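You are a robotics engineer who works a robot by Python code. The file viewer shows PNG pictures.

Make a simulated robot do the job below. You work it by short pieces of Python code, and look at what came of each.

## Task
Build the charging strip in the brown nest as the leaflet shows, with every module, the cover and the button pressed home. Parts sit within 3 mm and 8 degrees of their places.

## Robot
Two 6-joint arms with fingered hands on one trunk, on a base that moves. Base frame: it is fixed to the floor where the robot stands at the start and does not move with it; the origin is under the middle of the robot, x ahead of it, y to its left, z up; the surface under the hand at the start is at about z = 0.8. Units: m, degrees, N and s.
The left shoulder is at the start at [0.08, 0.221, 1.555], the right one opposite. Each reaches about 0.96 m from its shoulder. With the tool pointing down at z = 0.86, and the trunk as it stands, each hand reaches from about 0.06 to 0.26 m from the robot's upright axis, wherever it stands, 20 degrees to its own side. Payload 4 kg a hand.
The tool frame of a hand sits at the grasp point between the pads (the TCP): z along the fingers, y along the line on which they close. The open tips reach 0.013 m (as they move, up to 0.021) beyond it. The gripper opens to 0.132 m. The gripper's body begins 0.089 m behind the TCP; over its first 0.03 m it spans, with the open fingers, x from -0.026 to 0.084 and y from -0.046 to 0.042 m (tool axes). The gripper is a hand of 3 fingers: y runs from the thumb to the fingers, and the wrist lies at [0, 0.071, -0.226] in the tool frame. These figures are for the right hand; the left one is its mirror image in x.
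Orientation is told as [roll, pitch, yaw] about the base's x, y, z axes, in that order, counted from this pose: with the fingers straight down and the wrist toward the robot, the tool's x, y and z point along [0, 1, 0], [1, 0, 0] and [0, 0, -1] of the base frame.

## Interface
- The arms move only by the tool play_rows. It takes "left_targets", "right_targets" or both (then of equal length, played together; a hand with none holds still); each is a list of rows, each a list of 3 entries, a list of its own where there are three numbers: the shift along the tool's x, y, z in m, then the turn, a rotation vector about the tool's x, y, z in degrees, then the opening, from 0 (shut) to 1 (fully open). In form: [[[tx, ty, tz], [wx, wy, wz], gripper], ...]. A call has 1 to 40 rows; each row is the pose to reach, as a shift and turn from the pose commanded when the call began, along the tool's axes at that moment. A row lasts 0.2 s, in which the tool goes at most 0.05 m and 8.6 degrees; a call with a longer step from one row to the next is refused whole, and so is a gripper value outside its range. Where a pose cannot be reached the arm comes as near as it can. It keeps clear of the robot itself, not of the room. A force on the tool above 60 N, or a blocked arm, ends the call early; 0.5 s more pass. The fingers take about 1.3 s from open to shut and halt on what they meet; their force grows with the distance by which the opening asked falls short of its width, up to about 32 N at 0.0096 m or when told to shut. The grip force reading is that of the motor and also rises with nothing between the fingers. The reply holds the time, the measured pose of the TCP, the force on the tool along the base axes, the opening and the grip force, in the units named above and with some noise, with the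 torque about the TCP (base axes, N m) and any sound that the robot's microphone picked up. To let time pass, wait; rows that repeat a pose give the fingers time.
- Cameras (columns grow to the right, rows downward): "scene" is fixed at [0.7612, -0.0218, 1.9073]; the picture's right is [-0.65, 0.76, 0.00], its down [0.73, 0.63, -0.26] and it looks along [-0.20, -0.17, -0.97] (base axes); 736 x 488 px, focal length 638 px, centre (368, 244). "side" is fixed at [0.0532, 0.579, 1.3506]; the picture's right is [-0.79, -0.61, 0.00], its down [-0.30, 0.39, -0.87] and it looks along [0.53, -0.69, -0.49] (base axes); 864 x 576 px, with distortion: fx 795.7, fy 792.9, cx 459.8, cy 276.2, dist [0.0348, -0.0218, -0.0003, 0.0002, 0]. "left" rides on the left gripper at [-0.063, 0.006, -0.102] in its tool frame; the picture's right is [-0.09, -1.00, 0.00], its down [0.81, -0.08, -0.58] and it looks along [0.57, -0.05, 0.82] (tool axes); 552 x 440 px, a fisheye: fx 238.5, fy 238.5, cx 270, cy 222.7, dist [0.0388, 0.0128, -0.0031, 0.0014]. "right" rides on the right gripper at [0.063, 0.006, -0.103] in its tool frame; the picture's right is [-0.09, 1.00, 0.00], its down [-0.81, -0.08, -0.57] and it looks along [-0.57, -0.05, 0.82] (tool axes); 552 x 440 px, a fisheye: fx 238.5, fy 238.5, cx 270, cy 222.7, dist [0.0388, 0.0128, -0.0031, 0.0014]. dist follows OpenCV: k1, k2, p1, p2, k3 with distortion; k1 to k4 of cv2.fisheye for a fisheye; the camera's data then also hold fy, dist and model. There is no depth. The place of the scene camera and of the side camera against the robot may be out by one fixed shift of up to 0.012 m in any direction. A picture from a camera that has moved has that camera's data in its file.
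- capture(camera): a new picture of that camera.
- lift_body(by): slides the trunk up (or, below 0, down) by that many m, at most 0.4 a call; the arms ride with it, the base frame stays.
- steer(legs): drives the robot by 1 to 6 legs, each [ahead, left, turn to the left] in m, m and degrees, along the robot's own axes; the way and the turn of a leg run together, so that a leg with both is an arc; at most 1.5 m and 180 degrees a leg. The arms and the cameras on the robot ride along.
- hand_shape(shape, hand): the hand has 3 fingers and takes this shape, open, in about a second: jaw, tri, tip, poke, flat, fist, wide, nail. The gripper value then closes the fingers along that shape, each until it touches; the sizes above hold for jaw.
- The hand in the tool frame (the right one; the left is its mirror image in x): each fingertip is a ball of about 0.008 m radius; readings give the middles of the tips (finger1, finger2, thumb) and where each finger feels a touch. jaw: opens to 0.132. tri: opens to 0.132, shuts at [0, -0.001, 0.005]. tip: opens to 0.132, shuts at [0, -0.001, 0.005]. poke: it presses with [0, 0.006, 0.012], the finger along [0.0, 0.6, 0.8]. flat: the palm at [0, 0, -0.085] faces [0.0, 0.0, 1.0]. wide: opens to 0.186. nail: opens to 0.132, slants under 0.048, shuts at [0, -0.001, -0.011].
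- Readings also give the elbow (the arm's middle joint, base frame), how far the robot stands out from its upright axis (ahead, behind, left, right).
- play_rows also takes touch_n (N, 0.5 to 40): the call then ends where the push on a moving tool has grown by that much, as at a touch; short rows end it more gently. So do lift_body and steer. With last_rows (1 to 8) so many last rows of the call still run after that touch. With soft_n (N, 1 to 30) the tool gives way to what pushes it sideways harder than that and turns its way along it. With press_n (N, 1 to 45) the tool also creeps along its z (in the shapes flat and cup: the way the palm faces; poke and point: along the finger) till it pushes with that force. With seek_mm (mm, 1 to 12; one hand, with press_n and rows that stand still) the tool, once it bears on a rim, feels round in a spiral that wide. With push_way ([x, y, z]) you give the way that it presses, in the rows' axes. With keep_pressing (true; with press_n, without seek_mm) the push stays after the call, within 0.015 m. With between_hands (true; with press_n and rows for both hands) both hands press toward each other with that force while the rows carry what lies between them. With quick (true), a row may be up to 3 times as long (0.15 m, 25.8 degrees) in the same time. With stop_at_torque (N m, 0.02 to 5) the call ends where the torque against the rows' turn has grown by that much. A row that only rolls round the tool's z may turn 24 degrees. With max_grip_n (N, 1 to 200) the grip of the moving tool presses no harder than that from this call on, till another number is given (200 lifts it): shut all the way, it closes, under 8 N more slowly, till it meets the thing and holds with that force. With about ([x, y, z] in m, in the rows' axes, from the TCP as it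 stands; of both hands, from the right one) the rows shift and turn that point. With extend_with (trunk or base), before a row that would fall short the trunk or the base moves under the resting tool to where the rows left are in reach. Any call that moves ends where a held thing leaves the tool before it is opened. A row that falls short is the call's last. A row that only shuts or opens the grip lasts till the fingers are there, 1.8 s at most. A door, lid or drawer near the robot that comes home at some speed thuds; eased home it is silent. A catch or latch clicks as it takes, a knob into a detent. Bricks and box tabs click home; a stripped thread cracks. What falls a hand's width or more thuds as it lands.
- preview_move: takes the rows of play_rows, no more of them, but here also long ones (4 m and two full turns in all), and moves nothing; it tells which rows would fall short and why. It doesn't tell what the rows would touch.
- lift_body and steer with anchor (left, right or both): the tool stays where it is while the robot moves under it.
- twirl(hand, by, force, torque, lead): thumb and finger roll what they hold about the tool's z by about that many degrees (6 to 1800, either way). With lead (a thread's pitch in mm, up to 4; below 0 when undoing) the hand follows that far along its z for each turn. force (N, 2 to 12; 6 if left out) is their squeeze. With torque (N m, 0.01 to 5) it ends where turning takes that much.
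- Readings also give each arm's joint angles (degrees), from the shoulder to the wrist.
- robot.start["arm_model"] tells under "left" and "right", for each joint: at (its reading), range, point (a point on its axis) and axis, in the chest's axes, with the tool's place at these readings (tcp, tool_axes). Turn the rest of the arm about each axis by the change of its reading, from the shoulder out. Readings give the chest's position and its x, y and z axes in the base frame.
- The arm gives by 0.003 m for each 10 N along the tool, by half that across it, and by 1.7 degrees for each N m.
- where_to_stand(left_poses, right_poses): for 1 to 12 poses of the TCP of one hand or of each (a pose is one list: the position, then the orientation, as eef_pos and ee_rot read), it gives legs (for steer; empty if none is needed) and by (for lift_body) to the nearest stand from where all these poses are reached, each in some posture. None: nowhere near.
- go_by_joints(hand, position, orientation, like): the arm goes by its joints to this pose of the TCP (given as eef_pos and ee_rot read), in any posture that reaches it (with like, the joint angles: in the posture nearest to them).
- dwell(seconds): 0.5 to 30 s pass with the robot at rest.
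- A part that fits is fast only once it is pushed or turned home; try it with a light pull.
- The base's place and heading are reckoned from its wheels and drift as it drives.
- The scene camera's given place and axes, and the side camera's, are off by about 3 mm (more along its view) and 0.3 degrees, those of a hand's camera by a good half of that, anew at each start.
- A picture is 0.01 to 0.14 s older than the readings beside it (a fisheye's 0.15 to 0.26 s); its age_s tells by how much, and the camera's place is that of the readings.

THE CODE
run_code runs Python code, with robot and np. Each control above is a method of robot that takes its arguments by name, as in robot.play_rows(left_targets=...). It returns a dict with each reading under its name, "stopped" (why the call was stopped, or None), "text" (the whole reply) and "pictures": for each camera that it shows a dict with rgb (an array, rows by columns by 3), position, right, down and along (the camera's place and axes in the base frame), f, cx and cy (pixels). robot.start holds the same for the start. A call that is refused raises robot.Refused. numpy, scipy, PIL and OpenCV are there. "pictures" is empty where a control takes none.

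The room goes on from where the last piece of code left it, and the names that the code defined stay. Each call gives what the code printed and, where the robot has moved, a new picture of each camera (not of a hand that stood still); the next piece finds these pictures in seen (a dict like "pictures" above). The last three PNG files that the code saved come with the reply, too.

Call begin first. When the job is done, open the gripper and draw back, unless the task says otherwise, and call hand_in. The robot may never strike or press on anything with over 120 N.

Request:
begin()

```text
The code runs in /workdir/runs/start0.
time_s: 0.0
left_eef_pos: [0.7286, 0.2202, 1.0222]
left_ee_rot: [0.1, -28.6, 0.0]
left_force: [0.8, 0.8, 0.3]
left_moment: [-0.02, -0.02, 0.0]
left_opening: 0.1322
left_grasp_force: 0.1
left_shape: jaw
left_fingertips: [[-0.0128, 0.0738, 0.0052], [0.0117, 0.0736, 0.005], [0.0003, -0.0756, 0.0034]]
left_joint angles: [0.0, 36.6, 0.0, 56.7, 0.0, -104.6, 0.0]
left_elbow: [0.3351, 0.2215, 1.2754]
right_eef_pos: [0.6509, -0.2656, 1.0014]
right_ee_rot: [0.0, 0.1, 0.0]
right_force: [-0.2, 0.1, -0.1]
right_moment: [0.0, 0.0, -0.01]
right_opening: 0.132
right_grasp_force: 0.0
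right_shape: jaw
right_fingertips: [[0.0115, 0.0739, 0.0054], [-0.0122, 0.0738, 0.0047], [0.0006, -0.0758, 0.0033]]
right_joint angles: [4.1, 51.1, 0.0, 25.1, -2.9, -116.0, -4.4]
right_elbow: [0.3952, -0.2416, 1.3464]
trunk travel left (down, up): [-0.807, 0.033]
robot x, y, heading: [0.0006, 0.0002, -0.2]
stands out: [0.807, 0.29, 0.292, 0.308]
chest position: [0.0054, -0.0007, 1.5538]
chest axes: [[1.0, 0.0, -0.0038], [0.0, 1.0, 0.0001], [0.0038, -0.0001, 1.0]]
at 0 s; pictures: scene, right, left, side
```

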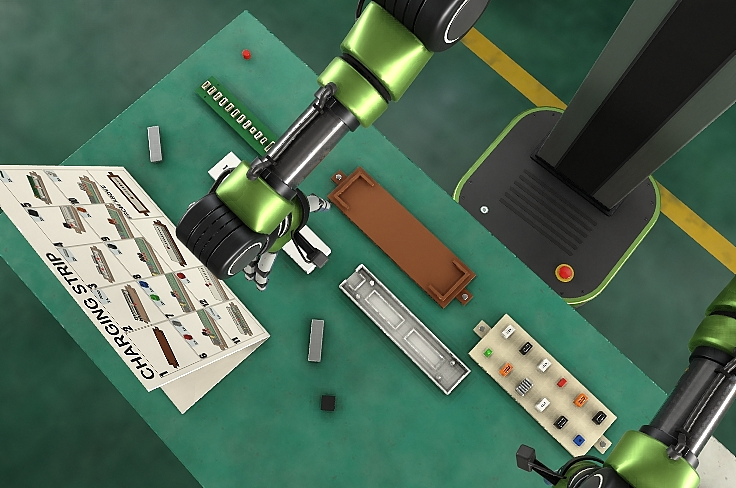

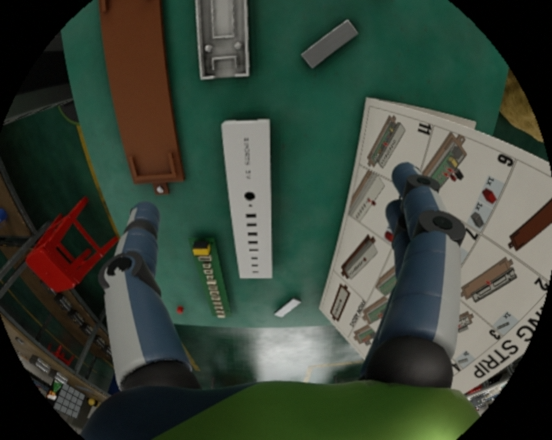

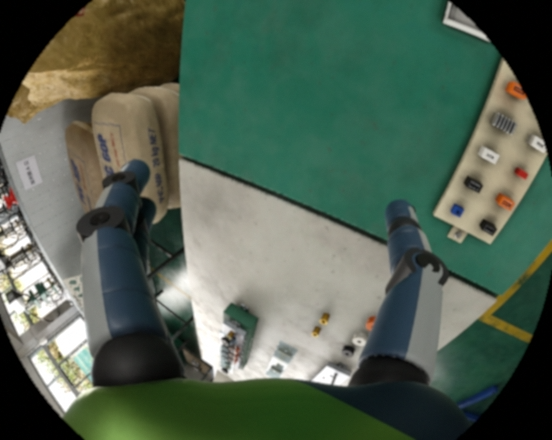

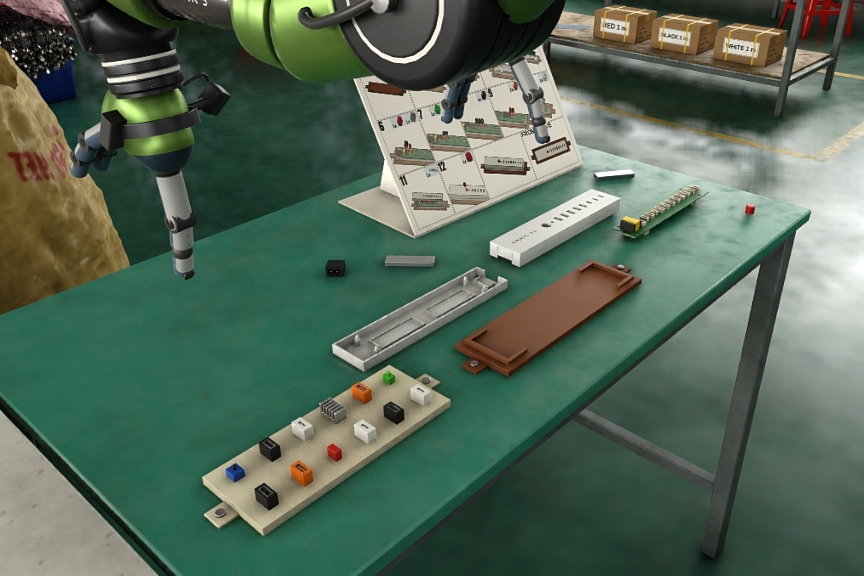

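```python
import numpy as np, cv2, os
from PIL import Image
print(robot.start.keys())
P=robot.start['pictures']
for k,v in P.items():
    print(k,{a:(b if a!='rgb' else b.shape) for a,b in v.items()})
print(robot.start['arm_model'])
def crop(img,x0,y0,x1,y1,s,name,rot=None):
    c=img[y0:y1,x0:x1]
    c=cv2.resize(c,None,fx=s,fy=s,interpolation=cv2.INTER_CUBIC)
    if rot is not None: c=np.ascontiguousarray(np.rot90(c,rot))
    Image.fromarray(c).save(name)
crop(P['scene']['rgb'],0,150,290,420,4,'a.png',2)
crop(P['side']['rgb'],330,30,620,250,4,'b.png')
crop(P['side']['rgb'],190,230,660,550,3,'c.png')
```

```text
dict_keys(['stopped', 'text', 'time_s', 'left_eef_pos', 'left_ee_rot', 'left_force', 'left_moment', 'left_opening', 'left_grasp_force', 'left_shape', 'left_fingertips', 'left_joint angles', 'left_elbow', 'right_eef_pos', 'right_ee_rot', 'right_force', 'right_moment', 'right_opening', 'right_grasp_force', 'right_shape', 'right_fingertips', 'right_joint angles', 'right_elbow', 'trunk travel left (down, up)', 'robot x, y, heading', 'stands out', 'chest position', 'chest axes', 'pictures', 'arm_model'])
scene {'position': array([ 0.7612, -0.0218,  1.9073]), 'right': array([-0.6511,  0.759 ,  0.    ]), 'down': array([ 0.733 ,  0.6289, -0.2591]), 'along': array([-0.1967, -0.1687, -0.9658]), 'f': 637.5, 'cx': 368.0, 'cy': 244.0, 'age_s': 0.103, 'rgb': (488, 736, 3)}
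right {'position': array([ 0.6558, -0.2019,  1.1049]), 'right': array([ 0.9957, -0.0927, -0.0015]), 'down': array([-0.0751, -0.8153,  0.5741]), 'along': array([-0.0544, -0.5715, -0.8187]), 'f': 238.5, 'cx': 270.0, 'cy': 222.7, 'fy': 238.5, 'dist': array([ 0.0388,  0.0128, -0.0031,  0.0014]), 'model': 'fisheye', 'age_s': 0.236, 'rgb': (440, 552, 3)}
left {'position': array([0.6841, 0.1578, 1.1151]), 'right': array([-0.8738, -0.0929, -0.4775]), 'down': array([-0.3417,  0.8158,  0.4666]), 'along': array([ 0.3461,  0.5708, -0.7446]), 'f': 238.5, 'cx': 270.0, 'cy': 222.7, 'fy': 238.5, 'dist': array([ 0.0388,  0.0128, -0.0031,  0.0014]), 'model': 'fisheye', 'age_s': 0.215, 'rgb': (440, 552, 3)}
side {'position': array([0.0532, 0.579 , 1.3506]), 'right': array([-0.7904, -0.6127,  0.    ]), 'down': array([-0.3   ,  0.3871, -0.8719]), 'along': array([ 0.5342, -0.6891, -0.4897]), 'f': 795.7, 'cx': 459.8, 'cy': 276.2, 'fy': 792.9, 'dist': array([ 0.0348, -0.0218, -0.0003,  0.0002,  0.    ]), 'model': 'radial', 'age_s': 0.051, 'rgb': (576, 864, 3)}
{'left': {'at': [0.0, 36.64, 0.0, 56.72, 0.0, -104.56, -0.01], 'range': [[-107.0, 107.0], [-66.0, 124.0], [0.0, 0.0], [2.0, 147.0], [-164.0, 164.0], [-115.0, 115.0], [-172.0, 172.0]], 'point': [[0.0736, 0.2211, 0.104], [0.074, 0.2211, 0.0004], [0.1415, 0.221, -0.0896], [0.3293, 0.221, -0.2769], [0.4409, 0.221, -0.3079], [0.673, 0.221, -0.2934], [0.6597, 0.221, -0.3621]], 'axis': [[-0.0038, 0.0001, 1.0], [-0.0001, -1.0, 0.0001], [0.0, 0.0, 0.0], [-0.0001, -1.0, 0.0001], [-0.9981, 0.0, -0.0624], [0.0, -1.0, 0.0001], [0.1905, 0.0001, 0.9817]], 'slides': [False, False, False, False, False, False, False], 'tcp': [0.7207, 0.221, -0.525], 'tool_axes': [[0.0001, 1.0, -0.0001], [0.8744, -0.0001, 0.4851], [0.4851, -0.0001, -0.8744]]}, 'right': {'at':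 [4.06, 51.09, 0.0, 25.12, -2.89, -115.98, -4.39], 'range': [[-107.0, 107.0], [-66.0, 124.0], [0.0, 0.0], [2.0, 147.0], [-164.0, 164.0], [-115.0, 115.0], [-172.0, 172.0]], 'point': [[0.0736, -0.2206, 0.1041], [0.074, -0.2206, 0.0005], [0.1616, -0.2268, -0.0699], [0.3897, -0.243, -0.2043], [0.4869, -0.2499, -0.2669], [0.7124, -0.2659, -0.3215], [0.6677, -0.2659, -0.3754]], 'axis': [[0.0038, -0.0001, -1.0], [-0.0708, -0.9975, -0.0001], [0.0, 0.0, 0.0], [-0.0708, -0.9975, -0.0001], [0.9696, -0.0688, -0.2347], [-0.0589, -0.9971, 0.0488], [-0.6382, 0.0, -0.7699]], 'slides': [False, False, False, False, False, False, False], 'tcp': [0.643, -0.2659, -0.5475], 'tool_axes': [[0.0, 1.0, 0.0], [1.0, 0.0, 0.006], [0.006, 0.0, -1.0]]}}
at 0 s; pictures: a.png, b.png, c.png
```

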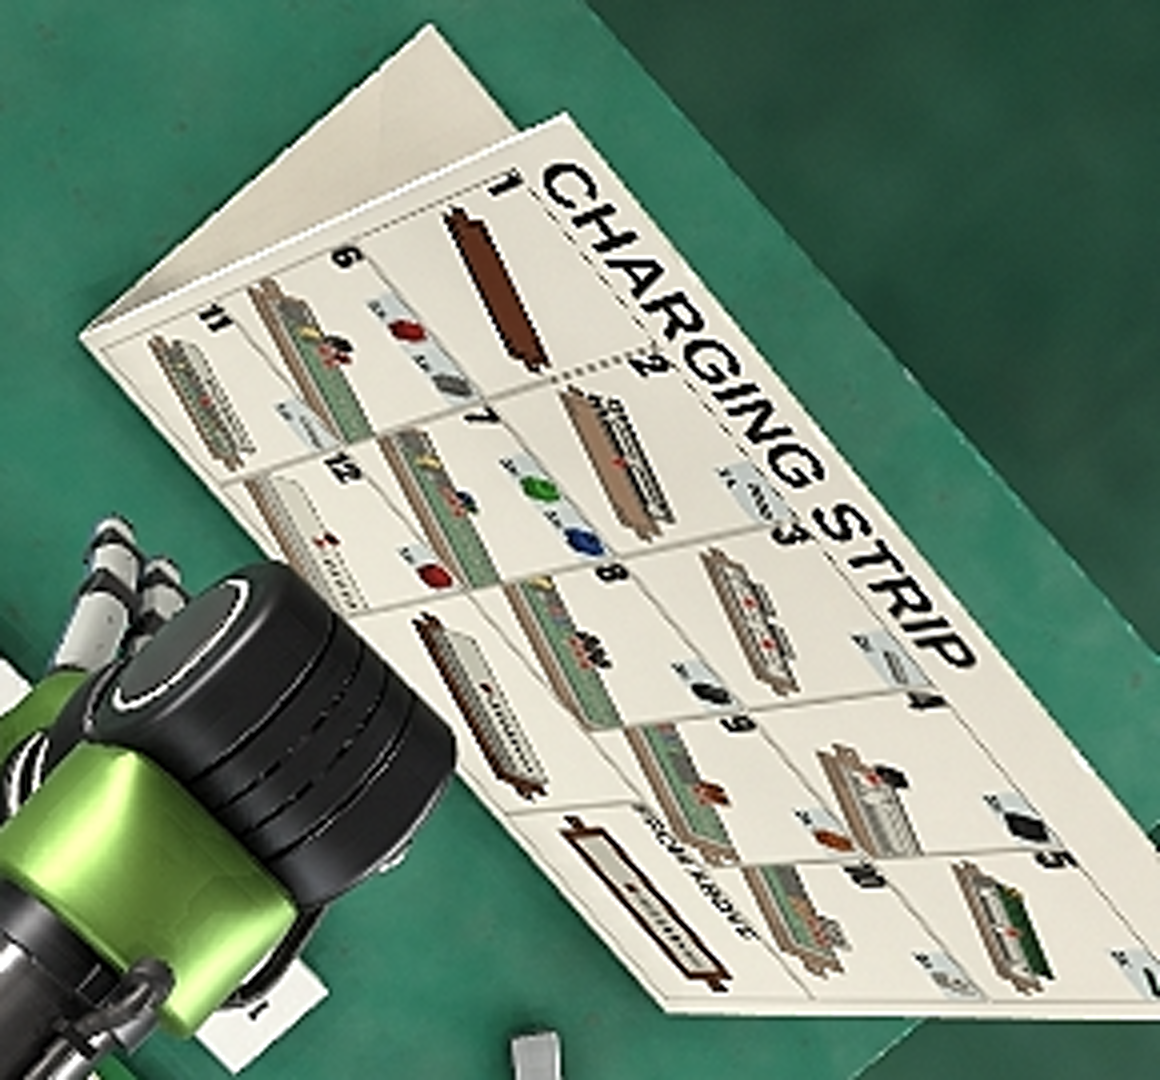

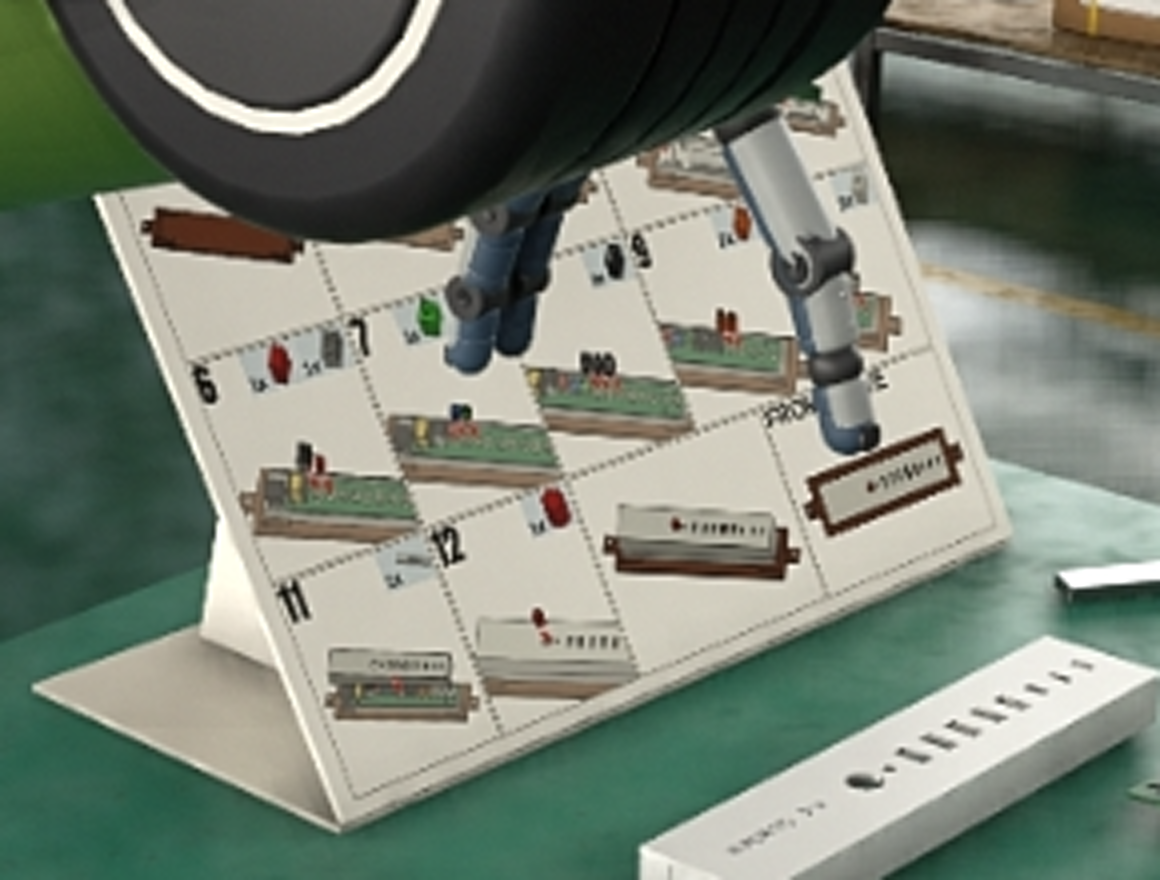

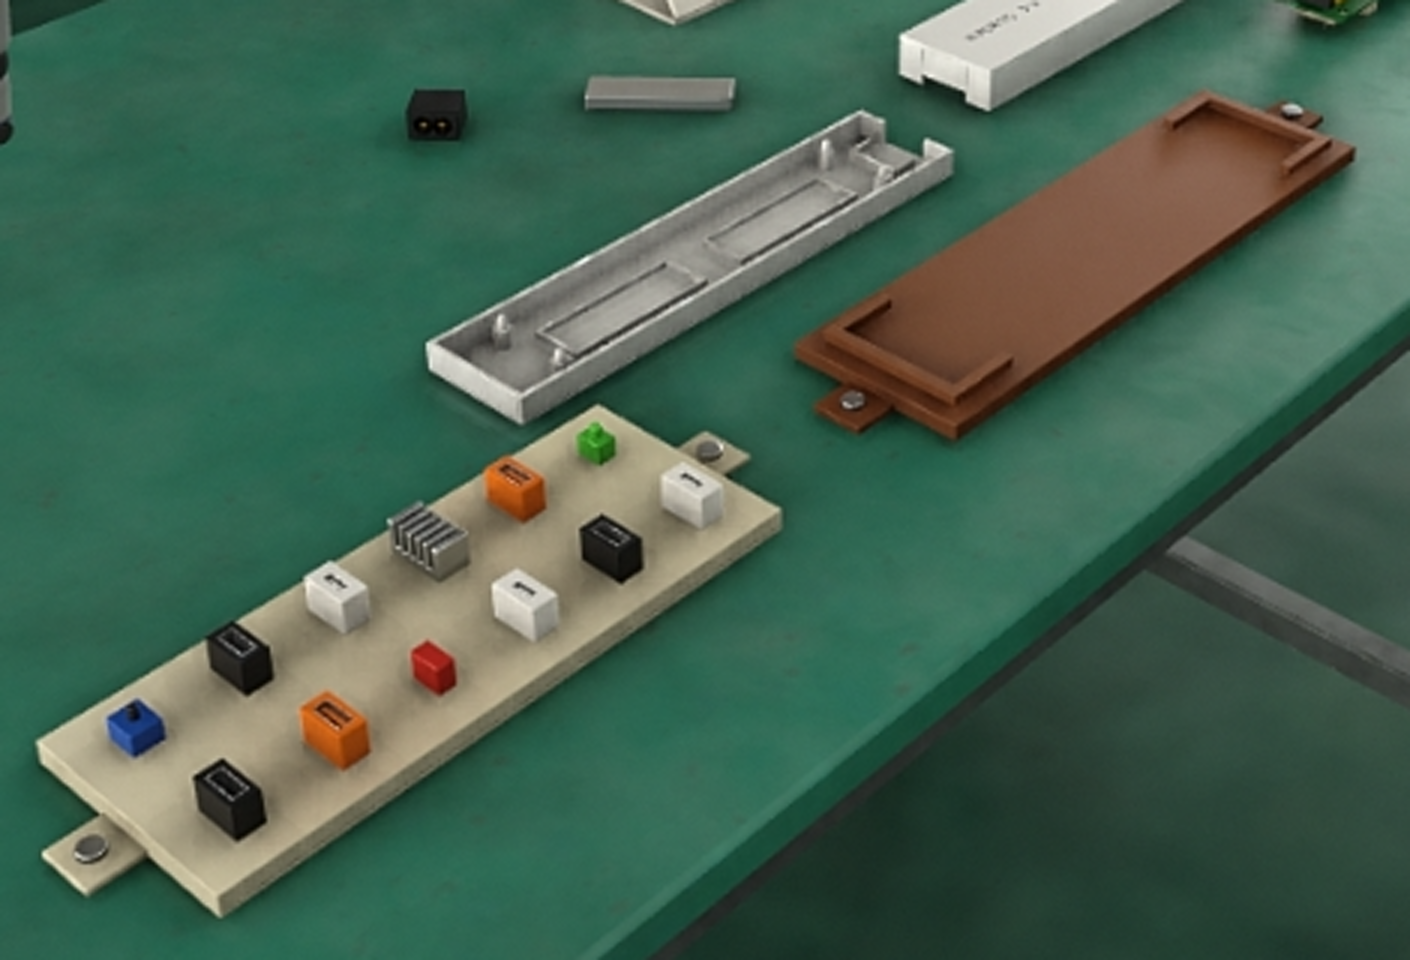

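```python
lib = r'''
import numpy as np, cv2, time
from PIL import Image
from scipy.spatial.transform import Rotation as Rot
from scipy.optimize import least_squares
np.set_printoptions(precision=4,suppress=True,linewidth=160)
R0=np.array([[0,1,0],[1,0,0],[0,0,-1.]]).T
def rpy2R(r): return Rot.from_euler('xyz',r,degrees=True).as_matrix()@R0
def R2rpy(R): return Rot.from_matrix(R@R0.T).as_euler('xyz',degrees=True)
def camR(c):
    M=np.array([c['right'],c['down'],c['along']],float).T
    u,s,vt=np.linalg.svd(M); return u@vt
def proj(c,X):
    X=np.asarray(X,float); sh=X.shape[:-1]
    p=(X.reshape(-1,3)-np.array(c['position']))@camR(c)
    fx=c['f']; fy=c.get('fy',fx); m=c.get('model')
    if m=='fisheye':
        r=np.hypot(p[:,0],p[:,1])+1e-12; th=np.arctan2(r,p[:,2]); k=c['dist']
        td=th*(1+k[0]*th**2+k[1]*th**4+k[2]*th**6+k[3]*th**8)
        x=td*p[:,0]/r; y=td*p[:,1]/r
    else:
        x=p[:,0]/p[:,2]; y=p[:,1]/p[:,2]
        if m=='radial':
            k1,k2,p1,p2,k3=c['dist']; r2=x*x+y*y; f=1+k1*r2+k2*r2**2+k3*r2**3
            x,y=x*f+2*p1*x*y+p2*(r2+2*x*x), y*f+p1*(r2+2*y*y)+2*p2*x*y
    return np.stack([fx*x+c['cx'],fy*y+c['cy']],-1).reshape(sh+(2,))
def ray(c,uv):
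    fx=c['f']; fy=c.get('fy',fx); m=c.get('model')
    x=(uv[0]-c['cx'])/fx; y=(uv[1]-c['cy'])/fy
    if m=='fisheye':
        td=np.hypot(x,y)+1e-12; th=td; k=c['dist']
        for _ in range(30): th=td/(1+k[0]*th**2+k[1]*th**4+k[2]*th**6+k[3]*th**8)
        d=np.array([np.sin(th)*x/td,np.sin(th)*y/td,np.cos(th)])
    else:
        if m=='radial':
            k1,k2,p1,p2,k3=c['dist']; x0,y0=x,y
            for _ in range(20):
                r2=x*x+y*y; f=1+k1*r2+k2*r2**2+k3*r2**3
                x,y=(x0-2*p1*x*y-p2*(r2+2*x*x))/f,(y0-p1*(r2+2*y*y)-2*p2*x*y)/f
        d=np.array([x,y,1.]); d/=np.linalg.norm(d)
    return camR(c)@d
def onz(c,uv,z):
    d=ray(c,uv); o=np.array(c['position']); return o+d*(z-o[2])/d[2]
def tri(obs):
    A=np.zeros((3,3)); b=np.zeros(3)
    for c,uv in obs:
        d=ray(c,uv); M=np.eye(3)-np.outer(d,d); A+=M; b+=M@np.array(c['position'])
    X=np.linalg.solve(A,b)
    return X,[np.round(proj(c,X)-np.array(uv),1) for c,uv in obs]
def save(img,name): Image.fromarray(np.clip(img,0,255).astype(np.uint8)).save(name)
def crop(img,x0,y0,x1,y1,s,name=None,rot=None):
    c=img[y0:y1,x0:x1]
    c=cv2.resize(c,None,fx=s,fy=s,interpolation=cv2.INTER_CUBIC)
    if rot is not None: c=np.ascontiguousarray(np.rot90(c,rot))
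    if name: save(c,name)
    return c
def rect(c,O,U,V,w,h,res):
    us=np.arange(int(round(w/res)))*res; vs=np.arange(int(round(h/res)))*res
    X=np.array(O)[None,None]+us[None,:,None]*np.array(U)+vs[:,None,None]*np.array(V)
    uv=proj(c,X).astype(np.float32)
    return cv2.remap(c['rgb'],uv[...,0],uv[...,1],cv2.INTER_CUBIC)
def top(c,xc,yc,z,wx,wy,res=0.0002,grid=0.01,gain=1.0,gamma=1.0,lines=True):
    # picture: up = +x, left = +y
    O=np.array([xc+wx/2,yc+wy/2,z])
    im=rect(c,O,[0,-1,0],[-1,0,0],wy,wx,res)
    im=np.clip(255*((im/255.)*gain)**gamma,0,255).astype(np.uint8).copy()
    if grid:
        ov=im.copy()
        for y in np.arange(np.ceil((yc-wy/2)/grid),np.floor((yc+wy/2)/grid)+1)*grid:
            u=int(round((O[1]-y)/res))
            cv2.line(ov,(u,0),(u,im.shape[0] if lines else 20),(255,255,0),1)
        for x in np.arange(np.ceil((xc-wx/2)/grid),np.floor((xc+wx/2)/grid)+1)*grid:
            v=int(round((O[0]-x)/res))
            cv2.line(ov,(0,v),(im.shape[1] if lines else 20,v),(255,255,0),1)
        im=cv2.addWeighted(ov,0.3,im,0.7,0)
        for y in np.arange(np.ceil((yc-wy/2)/grid),np.floor((yc+wy/2)/grid)+1)*grid:
            u=int(round((O[1]-y)/res)); cv2.putText(im,'%d'%round(y*1000),(u+1,11),cv2.FONT_HERSHEY_SIMPLEX,0.38,(0,255,255),1,cv2.LINE_AA)
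        for x in np.arange(np.ceil((xc-wx/2)/grid),np.floor((xc+wx/2)/grid)+1)*grid:
            v=int(round((O[0]-x)/res)); cv2.putText(im,'%d'%round(x*1000),(1,v-2),cv2.FONT_HERSHEY_SIMPLEX,0.38,(0,255,255),1,cv2.LINE_AA)
    return im
'''
open('lib.py','w').write(lib); exec(lib)
sc=P['scene']; sd=P['side']
pts={'nest screw L':((465,297),(474,363)),'nest screw R':((338,177),(621,267)),'tray screw R':((482,328),(426,380)),'tray screw L':((603,443),(220,513)),
'button':((247,55),(750,208)),'inlet':((328,402),(335,265)),'leaf bl':((270,336),(415,237)),'leaf foot':((183,414),(338,202)),'table corner':((246,10),(811,211)),'green':((488,353),(389,374)),'blue':((579,440),(235,467))}
for k,(a,b) in pts.items(): print(k,*tri([(sc,a),(sd,b)]))
save(top(sc,0.68,-0.1,0.81,0.6,1.1,0.0008,0.05),'a.png')
save(top(sd,0.68,-0.1,0.81,0.6,1.1,0.0008,0.05),'b.png')
```

```text
nest screw L [ 0.5006 -0.0234  0.814 ] [array([-0. , -0.5]), array([-0.7,  0.1])]
nest screw R [ 0.4773 -0.3376  0.8125] [array([ 0. , -0.3]), array([-0.3,  0.1])]
tray screw R [0.5242 0.0329 0.8124] [array([0. , 0.1]), array([ 0.1, -0. ])]
tray screw L [0.5435 0.2991 0.8128] [array([-0.1, -0.4]), array([-0.7,  0.1])]
button [ 0.4044 -0.6345  0.8169] [array([ 0. , -0.3]), array([-0.4,  0.2])]
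inlet [ 0.7885 -0.0856  0.8205] [array([0., 0.]), array([ 0., -0.])]
leaf bl [ 0.7709 -0.2349  0.8107] [array([-0. , -0.3]), array([-0.3,  0.1])]
leaf foot [ 0.9596 -0.2574  0.8094] [array([-0. , -0.7]), array([-0.7,  0.1])]
table corner [ 0.3295 -0.7113  0.8049] [array([-0. ,  0.1]), array([ 0.2, -0.1])]
green [0.5526 0.0646 0.826 ] [array([-0.1, -0.9]), array([-1.3,  0.2])]
blue [0.5674 0.2622 0.8268] [array([-0.3, -0.8]), array([-1.5,  0.2])]
at 0 s; pictures: a.png, b.png
```

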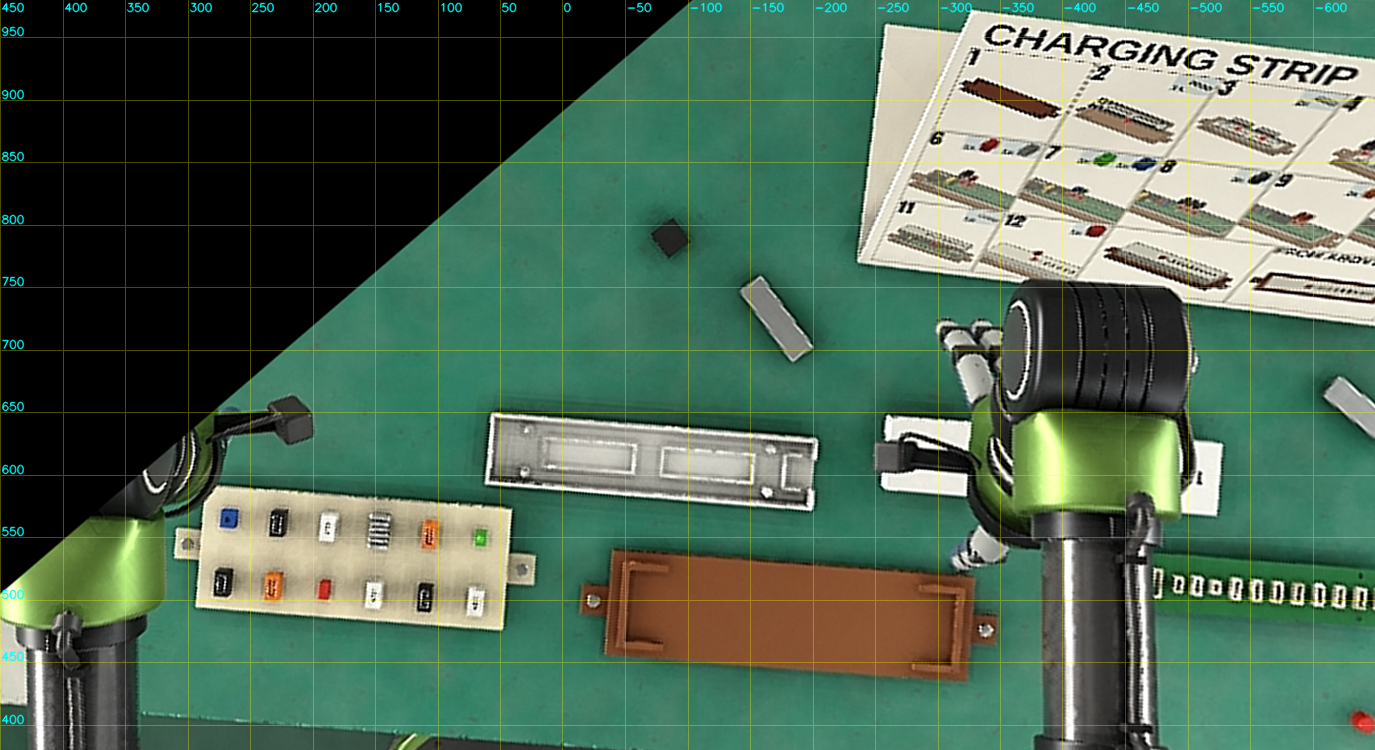

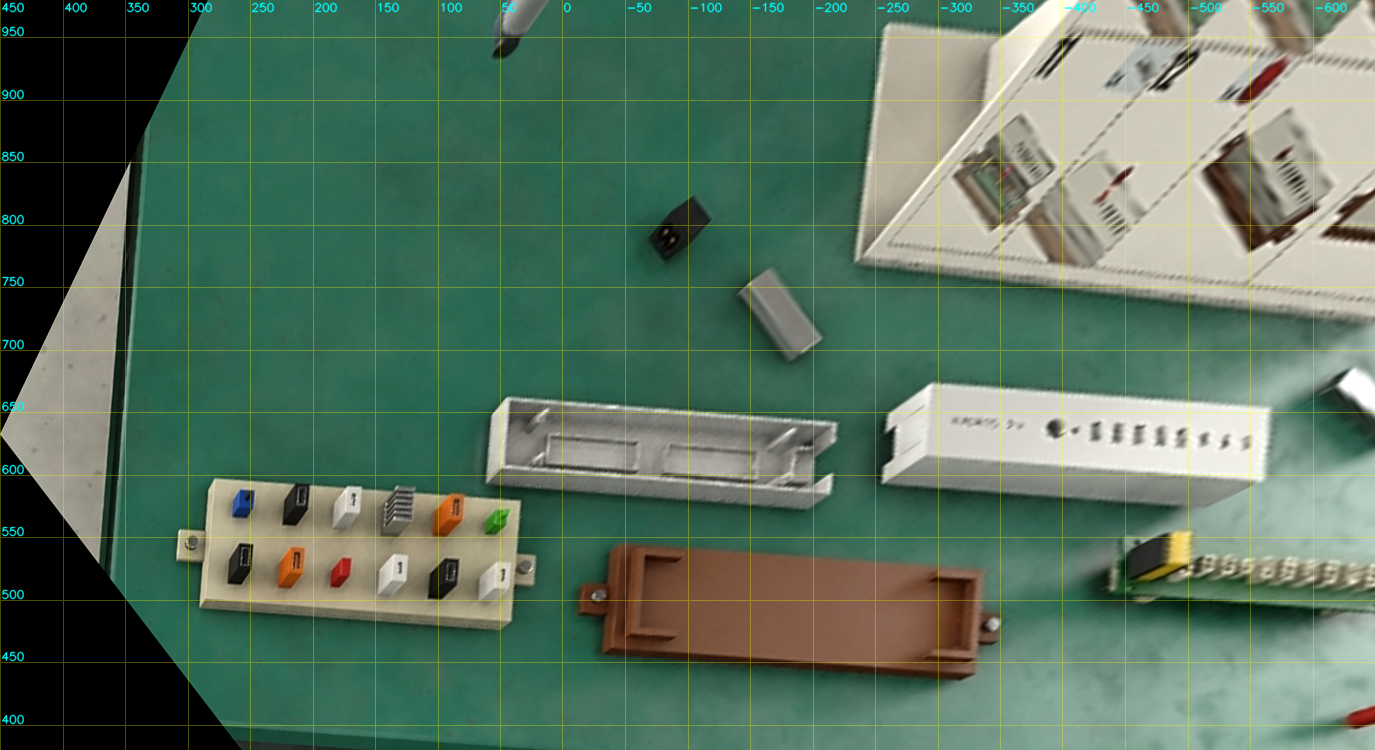

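```python
lib2 = r'''
AM=robot.start['arm_model']
S=dict(robot.start)
def upd(r):
    for k,v in r.items():
        if k!='pictures': S[k]=v
    return r
def fk(h,q,chest=None,cax=None,full=False):
    m=AM[h]; chest=np.array(S['chest position']) if chest is None else np.array(chest)
    A=np.array(S['chest axes']).T if cax is None else cax
    R=np.eye(3); t=np.zeros(3); pts=[]
    for i in range(7):
        a=np.array(m['axis'][i]); p=np.array(m['point'][i]); pts.append(chest+A@(R@p+t))
        if not a.any(): continue
        Ri=Rot.from_rotvec(a/np.linalg.norm(a)*np.radians(q[i]-m['at'][i])).as_matrix()
        t=t+R@(p-Ri@p); R=R@Ri
    T=np.array(m['tool_axes']).T; u,s,vt=np.linalg.svd(T); T=u@vt
    if full: return chest+A@(R@np.array(m['tcp'])+t), A@R@T, pts
    return chest+A@(R@np.array(m['tcp'])+t), A@R@T
IDX=[0,1,3,4,5,6]
def ik(h,p,R,q0=None,chest=None,bounded=True,cax=None):
    q0=np.array(S[h+'_joint angles'] if q0 is None else q0,float)
    rg=np.array(AM[h]['range'])[IDX]
    def f(x):
        q=np.zeros(7); q[IDX]=x; pp,RR=fk(h,q,chest,cax)
        return np.r_[(pp-p)*1000,np.degrees(Rot.from_matrix(RR@R.T).as_rotvec())*3]
    x0=np.clip(q0[IDX],rg[:,0]+.1,rg[:,1]-.1)
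    s=least_squares(f,x0,bounds=(rg[:,0],rg[:,1]) if bounded else (-np.inf,np.inf),max_nfev=60)
    q=np.zeros(7); q[IDX]=s.x
    return np.round(q,1),float(np.linalg.norm(s.fun))
def ikall(h,p,R,chest=None,cax=None):
    # analytic-ish: spherical wrist
    out=[]
    for q5,q6,q7 in [(0,-70,0),(0,70,0),(90,-70,90),(-90,-70,-90),(90,-70,-90),(-90,-70,90),(90,70,90),(-90,70,-90),(90,70,-90),(-90,70,90),(0,-40,160),(0,-40,-160)]:
        q,e=ik(h,p,R,[0,30,0,40,q5,q6,q7],chest,cax=cax)
        if e<1 and not any(np.abs(q-o).max()<3 for o in out): out.append(q)
    return out
'''
open('lib2.py','w').write(lib2); exec(lib2)
for h in ['left','right']:
    p,R=fk(h,S[h+'_joint angles']); print(p,R2rpy(R),S[h+'_eef_pos'])
t=time.time()
for nm,p in dict(nest=(0.49,-0.18,0.83),tray=(0.54,0.16,0.83),shell=(0.61,-0.07,0.815),cover=(0.61,-0.39,0.82),board=(0.51,-0.54,0.815)).items():
  for h in ['right','left']:
    for yaw in [0,90,-90,175]:
        print(nm,h,yaw,ikall(h,np.array(p),rpy2R([0,0,yaw]),chest=[0.005,0,1.45]))
print(time.time()-t)
```

```text
[0.7235 0.2204 1.0255] [  0.0042 -28.7029   0.001 ] [0.7286, 0.2202, 1.0222]
[ 0.6462 -0.267   1.0039] [ 0.0043 -0.0954 -0.0309] [0.6509, -0.2656, 1.0014]
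nest right 0 []
nest right 90 [array([ -15.2,    6.9,    0. ,   85. ,  -39.2, -101.1,  -79.5]), array([-15.2,   6.9,   0. ,  85. , 140.8, 101.1, 100.5])]
nest right -90 [array([  4.2,   4.7,   0. ,  87.6,  40. , -94.5,  88.3]), array([   4.2,    4.7,    0. ,   87.6, -140. ,   94.5,  -91.7])]
nest right 175 [array([  -7.8,   -5.8,    0. ,   99.2,  -10.1,  -54.5, -164.2])]
nest left 0 []
nest left 90 [array([-38.8,  24.5,   0. ,  60.2,  34.6, -61.9, 118.4]), array([ -38.8,   24.5,    0. ,   60.2, -145.4,   61.9,  -61.6])]
nest left -90 []
nest left 175 [array([-49.2,  23.4,   0. ,  62. , 148.3,  58.6,  54.5]), array([ -49.2,   23.4,    0. ,   62. ,  -31.7,  -58.6, -125.5])]
tray right 0 []
tray right 90 []
tray right -90 [array([-33.9,  30.6,   0. ,  50.4,  37.3, -61.7, 111.4]), array([ -33.9,   30.6,    0. ,   50.4, -142.7,   61.7,  -68.6])]
tray right 175 [array([ -44.7,   29.3,    0. ,   52.6,  -35. ,  -58.7, -117.9]), array([-44.7,  29.3,   0. ,  52.6, 145. ,  58.7,  62.1])]
tray left 0 []
tray left 90 [array([  1.2,  12.6,   0. ,  77.6,  40. , -90.9,  89.2]), array([   1.2,   12.6,    0. ,   77.5, -140. ,   90.9,  -90.8])]
tray left -90 [array([-15.9,  15.7,   0. ,  73.3, -38.8, -99.4, -77. ]), array([-15.9,  15.7,   0. ,  73.3, 141.2,  99.4, 103. ])]
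tray left 175 []
shell right 0 []
shell right 90 [array([-22.6,  37.6,   0. ,  35.4, -36.4, -90.8, -62. ]), array([-22.6,  37.6,   0. ,  35.5, 143.6,  90.8, 118. ])]
shell right -90 [array([ -8.6,  27.3,   0. ,  53.2,  40.7, -77.3,  90.4]), array([  -8.6,   27.3,    0. ,   53.2, -139.3,   77.3,  -89.6])]
shell right 175 [array([ -18.8,   17.4,    0. ,   68.4,  -19.8,  -50. , -148.3]), array([-18.8,  17.4,   0. ,  68.4, 160.2,  50. ,  31.7])]
shell left 0 []
shell left 90 [array([-22.5,  37.5,   0. ,  35.7,  41.9, -62.8,  96.1]), array([ -22.5,   37.5,    0. ,   35.6, -138.1,   62.8,  -83.9])]
shell left -90 []
shell left 175 [array([-31.7,  28.4,   0. ,  51.5, 156.1,  45.6,  38.3]), array([ -31.7,   28.4,    0. ,   51.5,  -23.9,  -45.6, -141.7])]
cover right 0 []
cover right 90 [array([ 10.5,  27.7,   0. ,  53.4, -40.5, -76.5, -92.3]), array([ 10.5,  27.7,   0. ,  53.4, 139.5,  76.5,  87.7])]
cover right -90 [array([ 24.3,  39.6,   0. ,  32.7,  35.9, -91.1,  60.3]), array([  24.3,   39.6,    0. ,   32.7, -144.1,   91.2, -119.7])]
cover right 175 [array([ 19.5,  17.6,   0. ,  69. ,  12.5, -48.1, 160.4])]
cover left 0 []
cover left 90 []
cover left -90 []
cover left 175 []
board right 0 [array([ 32.5,  49.6,   0. ,  12.1, -20.3, -96.4, -28.4]), array([ 32.5,  49.6,   0. ,  12.1, 159.7,  96.4, 151.6])]
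board right 90 [array([  30. ,   19.4,    0. ,   65.5,  -37.2,  -67.1, -110.6]), array([ 30. ,  19.4,   0. ,  65.5, 142.8,  67.1,  69.4])]
board right -90 [array([ 42.1,  40. ,   0. ,  31.2,  28.9, -99.2,  45.3]), array([  42.1,   40. ,    0. ,   31.2, -151.1,   99.2, -134.7])]
board right 175 [array([ 41. ,  15.8,   0. ,  70.7,  27.3, -55.5, 134.6]), array([  41. ,   15.8,    0. ,   70.7, -152.7,   55.5,  -45.4])]
board left 0 []
board left 90 []
board left -90 []
board left 175 []
23.703931093215942
at 0 s; pictures: none, as the robot has not moved
```

```python
lib3 = r'''
G={'left':1.0,'right':1.0}
def pose(h): return np.array(S[h+'_eef_pos'],float), rpy2R(S[h+'_ee_rot'])
def st(h):
    print(h,'p',np.array(S[h+'_eef_pos']),'r',S[h+'_ee_rot'],'F',S[h+'_force'],'M',S[h+'_moment'],'op',S[h+'_opening'],'gf',S[h+'_grasp_force'],'q',S[h+'_joint angles'],'stop',S.get('stopped'),'cz',S['chest position'][2])
def play(h,rows,**kw):
    r=robot.play_rows(**{h+'_targets':rows},**kw); upd(r); G[h]=rows[-1][2]
    if r.get('stopped'): print('STOPPED:',r['stopped'])
    return r
def mkrows(dp,dw,g,step=0.03,astep=6.0,hold=0,g0=None,ease=True):
    L=np.linalg.norm(dp); A=np.linalg.norm(dw)
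    n=max(1,int(np.ceil(max(L/step,A/astep))))
    if ease and n>=2:
        w=np.r_[0.4,0.75,np.ones(n-1),0.7,0.35] if n>=3 else np.r_[0.5,np.ones(n-1),0.5]
        if len(w)+hold>40: w=np.ones(min(n,40))
    else: w=np.ones(n)
    s=np.cumsum(w)/w.sum()
    rows=[[list(map(float,dp*k)),list(map(float,dw*k)),float(g if g0 is None else g0+(g-g0)*k)] for k in s]
    return rows+[rows[-1]]*hold
def delta(h,p=None,R=None):
    p0,Rc=pose(h)
    dp=np.zeros(3) if p is None else Rc.T@(np.array(p,float)-p0)
    dw=np.zeros(3) if R is None else Rot.from_matrix(Rc.T@R).as_rotvec(degrees=True)
    return dp,dw
def check(h,p,R=None,n=6):
    p0,Rc=pose(h); R=Rc if R is None else R
    dw=Rot.from_matrix(Rc.T@R).as_rotvec(); q=np.array(S[h+'_joint angles']); off=p0-fk(h,q)[0]; worst=0
    for k in np.linspace(0,1,n+1)[1:]:
        q,e=ik(h,p0+(np.array(p)-p0)*k-off,Rc@Rot.from_rotvec(dw*k).as_matrix(),q); worst=max(worst,e)
    return q,worst
def move(h,p=None,R=None,g=None,step=0.03,astep=6.0,hold=0,**kw):
    if R is not None and np.ndim(R)==1: R=rpy2R(R)
    dp,dw=delta(h,p,R)
    return play(h,mkrows(dp,dw,G[h] if g is None else g,step,astep,hold),**kw)
def rel(h,d,g=None,step=0.02,hold=0,ease=True,**kw):
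    p0,Rc=pose(h)
    return play(h,mkrows(Rc.T@np.array(d,float),np.zeros(3),G[h] if g is None else g,step,6,hold,ease=ease),**kw)
def prev(h,p,R):
    if np.ndim(R)==1: R=rpy2R(R)
    dp,dw=delta(h,p,R)
    r=robot.preview_move(**{h+'_targets':mkrows(dp,dw,G[h],0.04,8)}); return r['text']
def cap(cam):
    r=robot.capture(camera=cam); upd(r); return r['pictures'][cam]
'''
open('lib3.py','w').write(lib3); exec(lib3)
LBL=tri([(sc,(270,336)),(sd,(415,237))])[0]
print(tri([(sc,(148,391)),(sd,(354,78))]))
print(tri([(sc,(123,167)),(sd,(582,166))]))
for i in range(4):
    r=upd(robot.dwell(seconds=0.5)); st('right')
print(r['text'])
print(prev('right',[0.6,-0.3,1.05],[0,0,90]))
```

```text
(array([ 0.9275, -0.2743,  1.0183]), [array([-0.2, -5. ]), array([-4.4,  0.5])])
(array([ 0.7208, -0.6515,  0.8089]), [array([-0. ,  0.5]), array([ 0.5, -0.2])])
right p [ 0.6511 -0.266   1.002 ] r [0.0, 0.2, 0.0] F [0.4, -0.2, -0.1] M [0.04, -0.02, -0.01] op 0.132 gf 0.0 q [4.1, 51.9, 0.0, 23.5, -2.9, -115.3, -4.4] stop None cz 1.5538
right p [ 0.6496 -0.2669  1.0011] r [0.0, 0.2, 0.0] F [0.2, 0.0, -0.1] M [-0.03, 0.03, -0.05] op 0.132 gf 0.1 q [4.1, 51.2, 0.0, 24.8, -2.9, -115.9, -4.4] stop None cz 1.5538
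right p [ 0.6496 -0.2669  1.0011] r [0.0, 0.2, 0.0] F [0.5, 0.6, 0.0] M [-0.01, -0.01, -0.01] op 0.132 gf 0.1 q [4.1, 51.2, 0.0, 24.8, -2.9, -115.9, -4.4] stop None cz 1.5538
right p [ 0.6496 -0.2669  1.0011] r [0.0, 0.2, 0.0] F [-0.1, 0.1, -0.4] M [0.0, -0.03, -0.02] op 0.132 gf 0.1 q [4.1, 51.2, 0.0, 24.8, -2.9, -115.9, -4.4] stop None cz 1.5538
time_s: 2.0
left_eef_pos: [0.7287, 0.2201, 1.0222]
left_ee_rot: [0.0, -28.5, 0.0]
left_force: [-0.5, 0.1, -0.3]
left_mean force: [0.58, 0.07, 0.0]
left_moment: [0.0, 0.01, 0.04]
left_opening: 0.1322
left_grasp_force: 0.0
left_shape: jaw
left_fingertips: [[-0.0128, 0.0738, 0.0052], [0.0117, 0.0736, 0.005], [0.0003, -0.0756, 0.0034]]
left_joint angles: [0.0, 36.7, 0.0, 56.6, 0.0, -104.6, 0.0]
left_elbow: [0.3354, 0.2214, 1.2791]
right_eef_pos: [0.6496, -0.2669, 1.0011]
right_ee_rot: [0.0, 0.2, 0.0]
right_force: [-0.1, 0.1, -0.4]
right_mean force: [0.07, -0.21, -0.04]
right_moment: [0.0, -0.03, -0.02]
right_opening: 0.132
right_grasp_force: 0.1
right_shape: jaw
right_fingertips: [[0.0115, 0.0739, 0.0054], [-0.0122, 0.0738, 0.0047], [0.0006, -0.0758, 0.0033]]
right_joint angles: [4.1, 51.2, 0.0, 24.8, -2.9, -115.9, -4.4]
right_elbow: [0.3914, -0.2435, 1.3483]
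trunk travel left (down, up): [-0.807, 0.033]
robot x, y, heading: [0.0006, 0.0002, -0.2]
stands out: [0.807, 0.29, 0.292, 0.308]
chest position: [0.0054, -0.0007, 1.5538]
chest axes: [[1.0, 0.0, -0.0038], [0.0, 1.0, 0.0001], [0.0038, -0.0001, 1.0]]
right hand would fall short: row 2, 3, 4, 5, 6, 7, 8, 9, 10, 11, 12, 13, 14, 15 (row 2: joint 5 at its end (1 is at the shoulder); short by 0.006 m and 5.0 degrees; another posture of the arm reaches the last pose; with extend_with the robot looks for a place from which the rows are in reach)
right fingertips at the last pose, as now bent (base frame): [[0.586, -0.225, 1.047], [0.61, -0.225, 1.047], [0.598, -0.374, 1.048]]
at 2 s; pictures: scene, side
```

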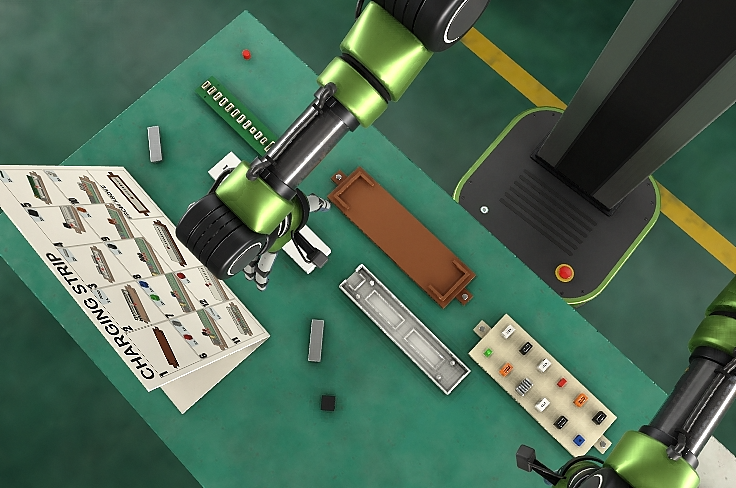

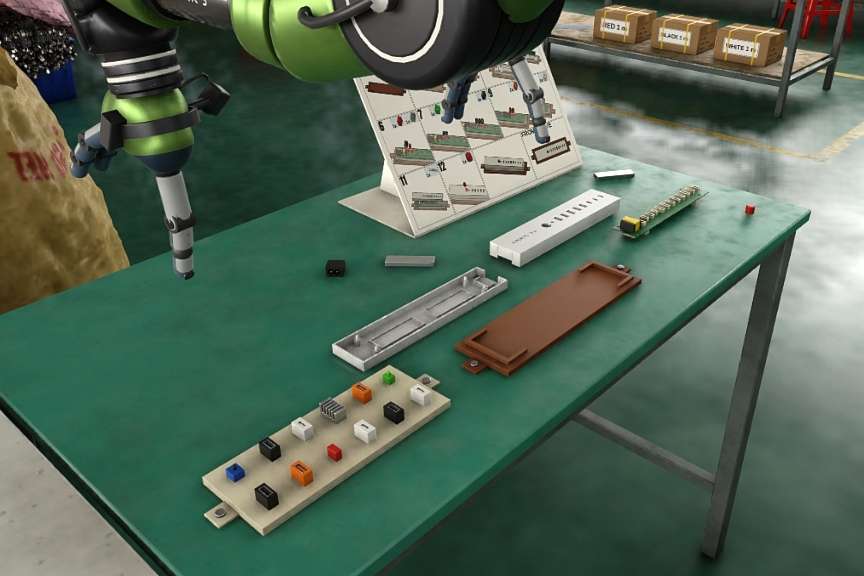

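```python
def RR(yaw,lean=0,side=0):
    # lean>0: fingers point forward (+x); side>0: fingers point to +y
    return Rot.from_euler('x',side,degrees=True).as_matrix()@Rot.from_euler('y',-lean,degrees=True).as_matrix()@Rot.from_euler('z',yaw,degrees=True).as_matrix()@R0
print(check('right',[0.65,-0.27,0.99],RR(20,15)))
print(prev('right',[0.65,-0.27,0.99],RR(20,15)))
move('right',[0.65,-0.27,0.99],RR(20,15)); st('right')
print(check('right',[0.66,-0.36,0.98],RR(83,25)))
print(prev('right',[0.66,-0.36,0.98],RR(83,25)))
```

```text
(array([   2.4,   31.8,    0. ,   59.8,  -14.9, -113.7,  -24. ]), 9.448384766973847)
right hand would fall short: row 2, 3, 4, 5, 6, 7 (row 2: joint 5 at its end (1 is at the shoulder); short by 0.002 m and 4.0 degrees; another posture of the arm reaches the last pose; with extend_with the robot looks for a place from which the rows are in reach)
right fingertips at the last pose, as now bent (base frame): [[0.712, -0.232, 1.005], [0.72, -0.255, 1.007], [0.581, -0.295, 0.97]]
right p [ 0.6515 -0.2677  0.9997] r [-0.1, -0.6, 1.1] F [0.2, 0.0, 0.9] M [0.0, 0.0, -0.01] op 0.132 gf 0.0 q [4.0, 50.2, 0.0, 26.7, -3.6, -116.0, -5.5] stop None cz 1.5538
(array([  7.9,  17.6,   0. ,  75.8, -38.7, -72.9, -77. ]), 3.274088421586448)
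every row is in reach
right fingertips at the last pose, as now bent (base frame): [[0.657, -0.284, 0.977], [0.679, -0.286, 0.987], [0.651, -0.433, 0.975]]
at 3 s; pictures: scene, side
```

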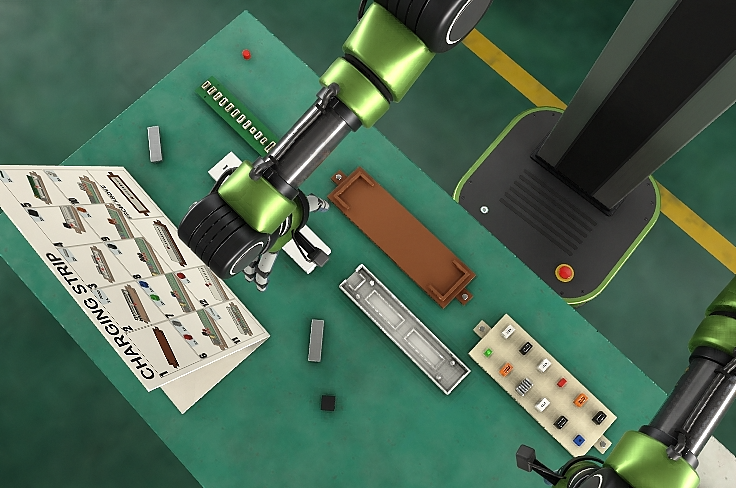

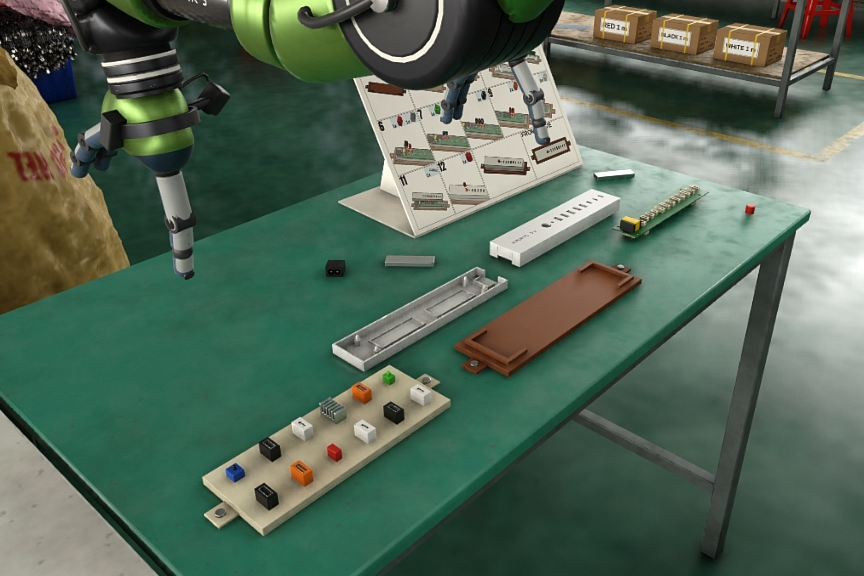

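```python
r=move('right',[0.66,-0.36,0.98],RR(83,25)); st('right'); print(r['text'][:300])
```

```text
right p [ 0.6576 -0.3578  0.982 ] r [-24.8, -2.9, 83.6] F [0.7, -0.4, -0.1] M [0.01, 0.01, -0.02] op 0.132 gf 0.1 q [7.8, 17.2, 0.0, 76.6, -38.7, -73.2, -77.1] stop None cz 1.5558
time_s: 7.8
left_eef_pos: [0.7286, 0.2201, 1.0223]
left_ee_rot: [0.0, -28.5, 0.0]
left_force: [-0.2, -0.2, 0.2]
left_moment: [0.0, 0.01, 0.02]
left_opening: 0.1322
left_grasp_force: 0.1
left_shape: jaw
left_fingertips: [[-0.0128, 0.0738, 0.0052], [0.0117, 0.0736, 0.005], [0.0003, -0.0756, 0.0034]]
l
at 8 s; pictures: scene, right, side
```

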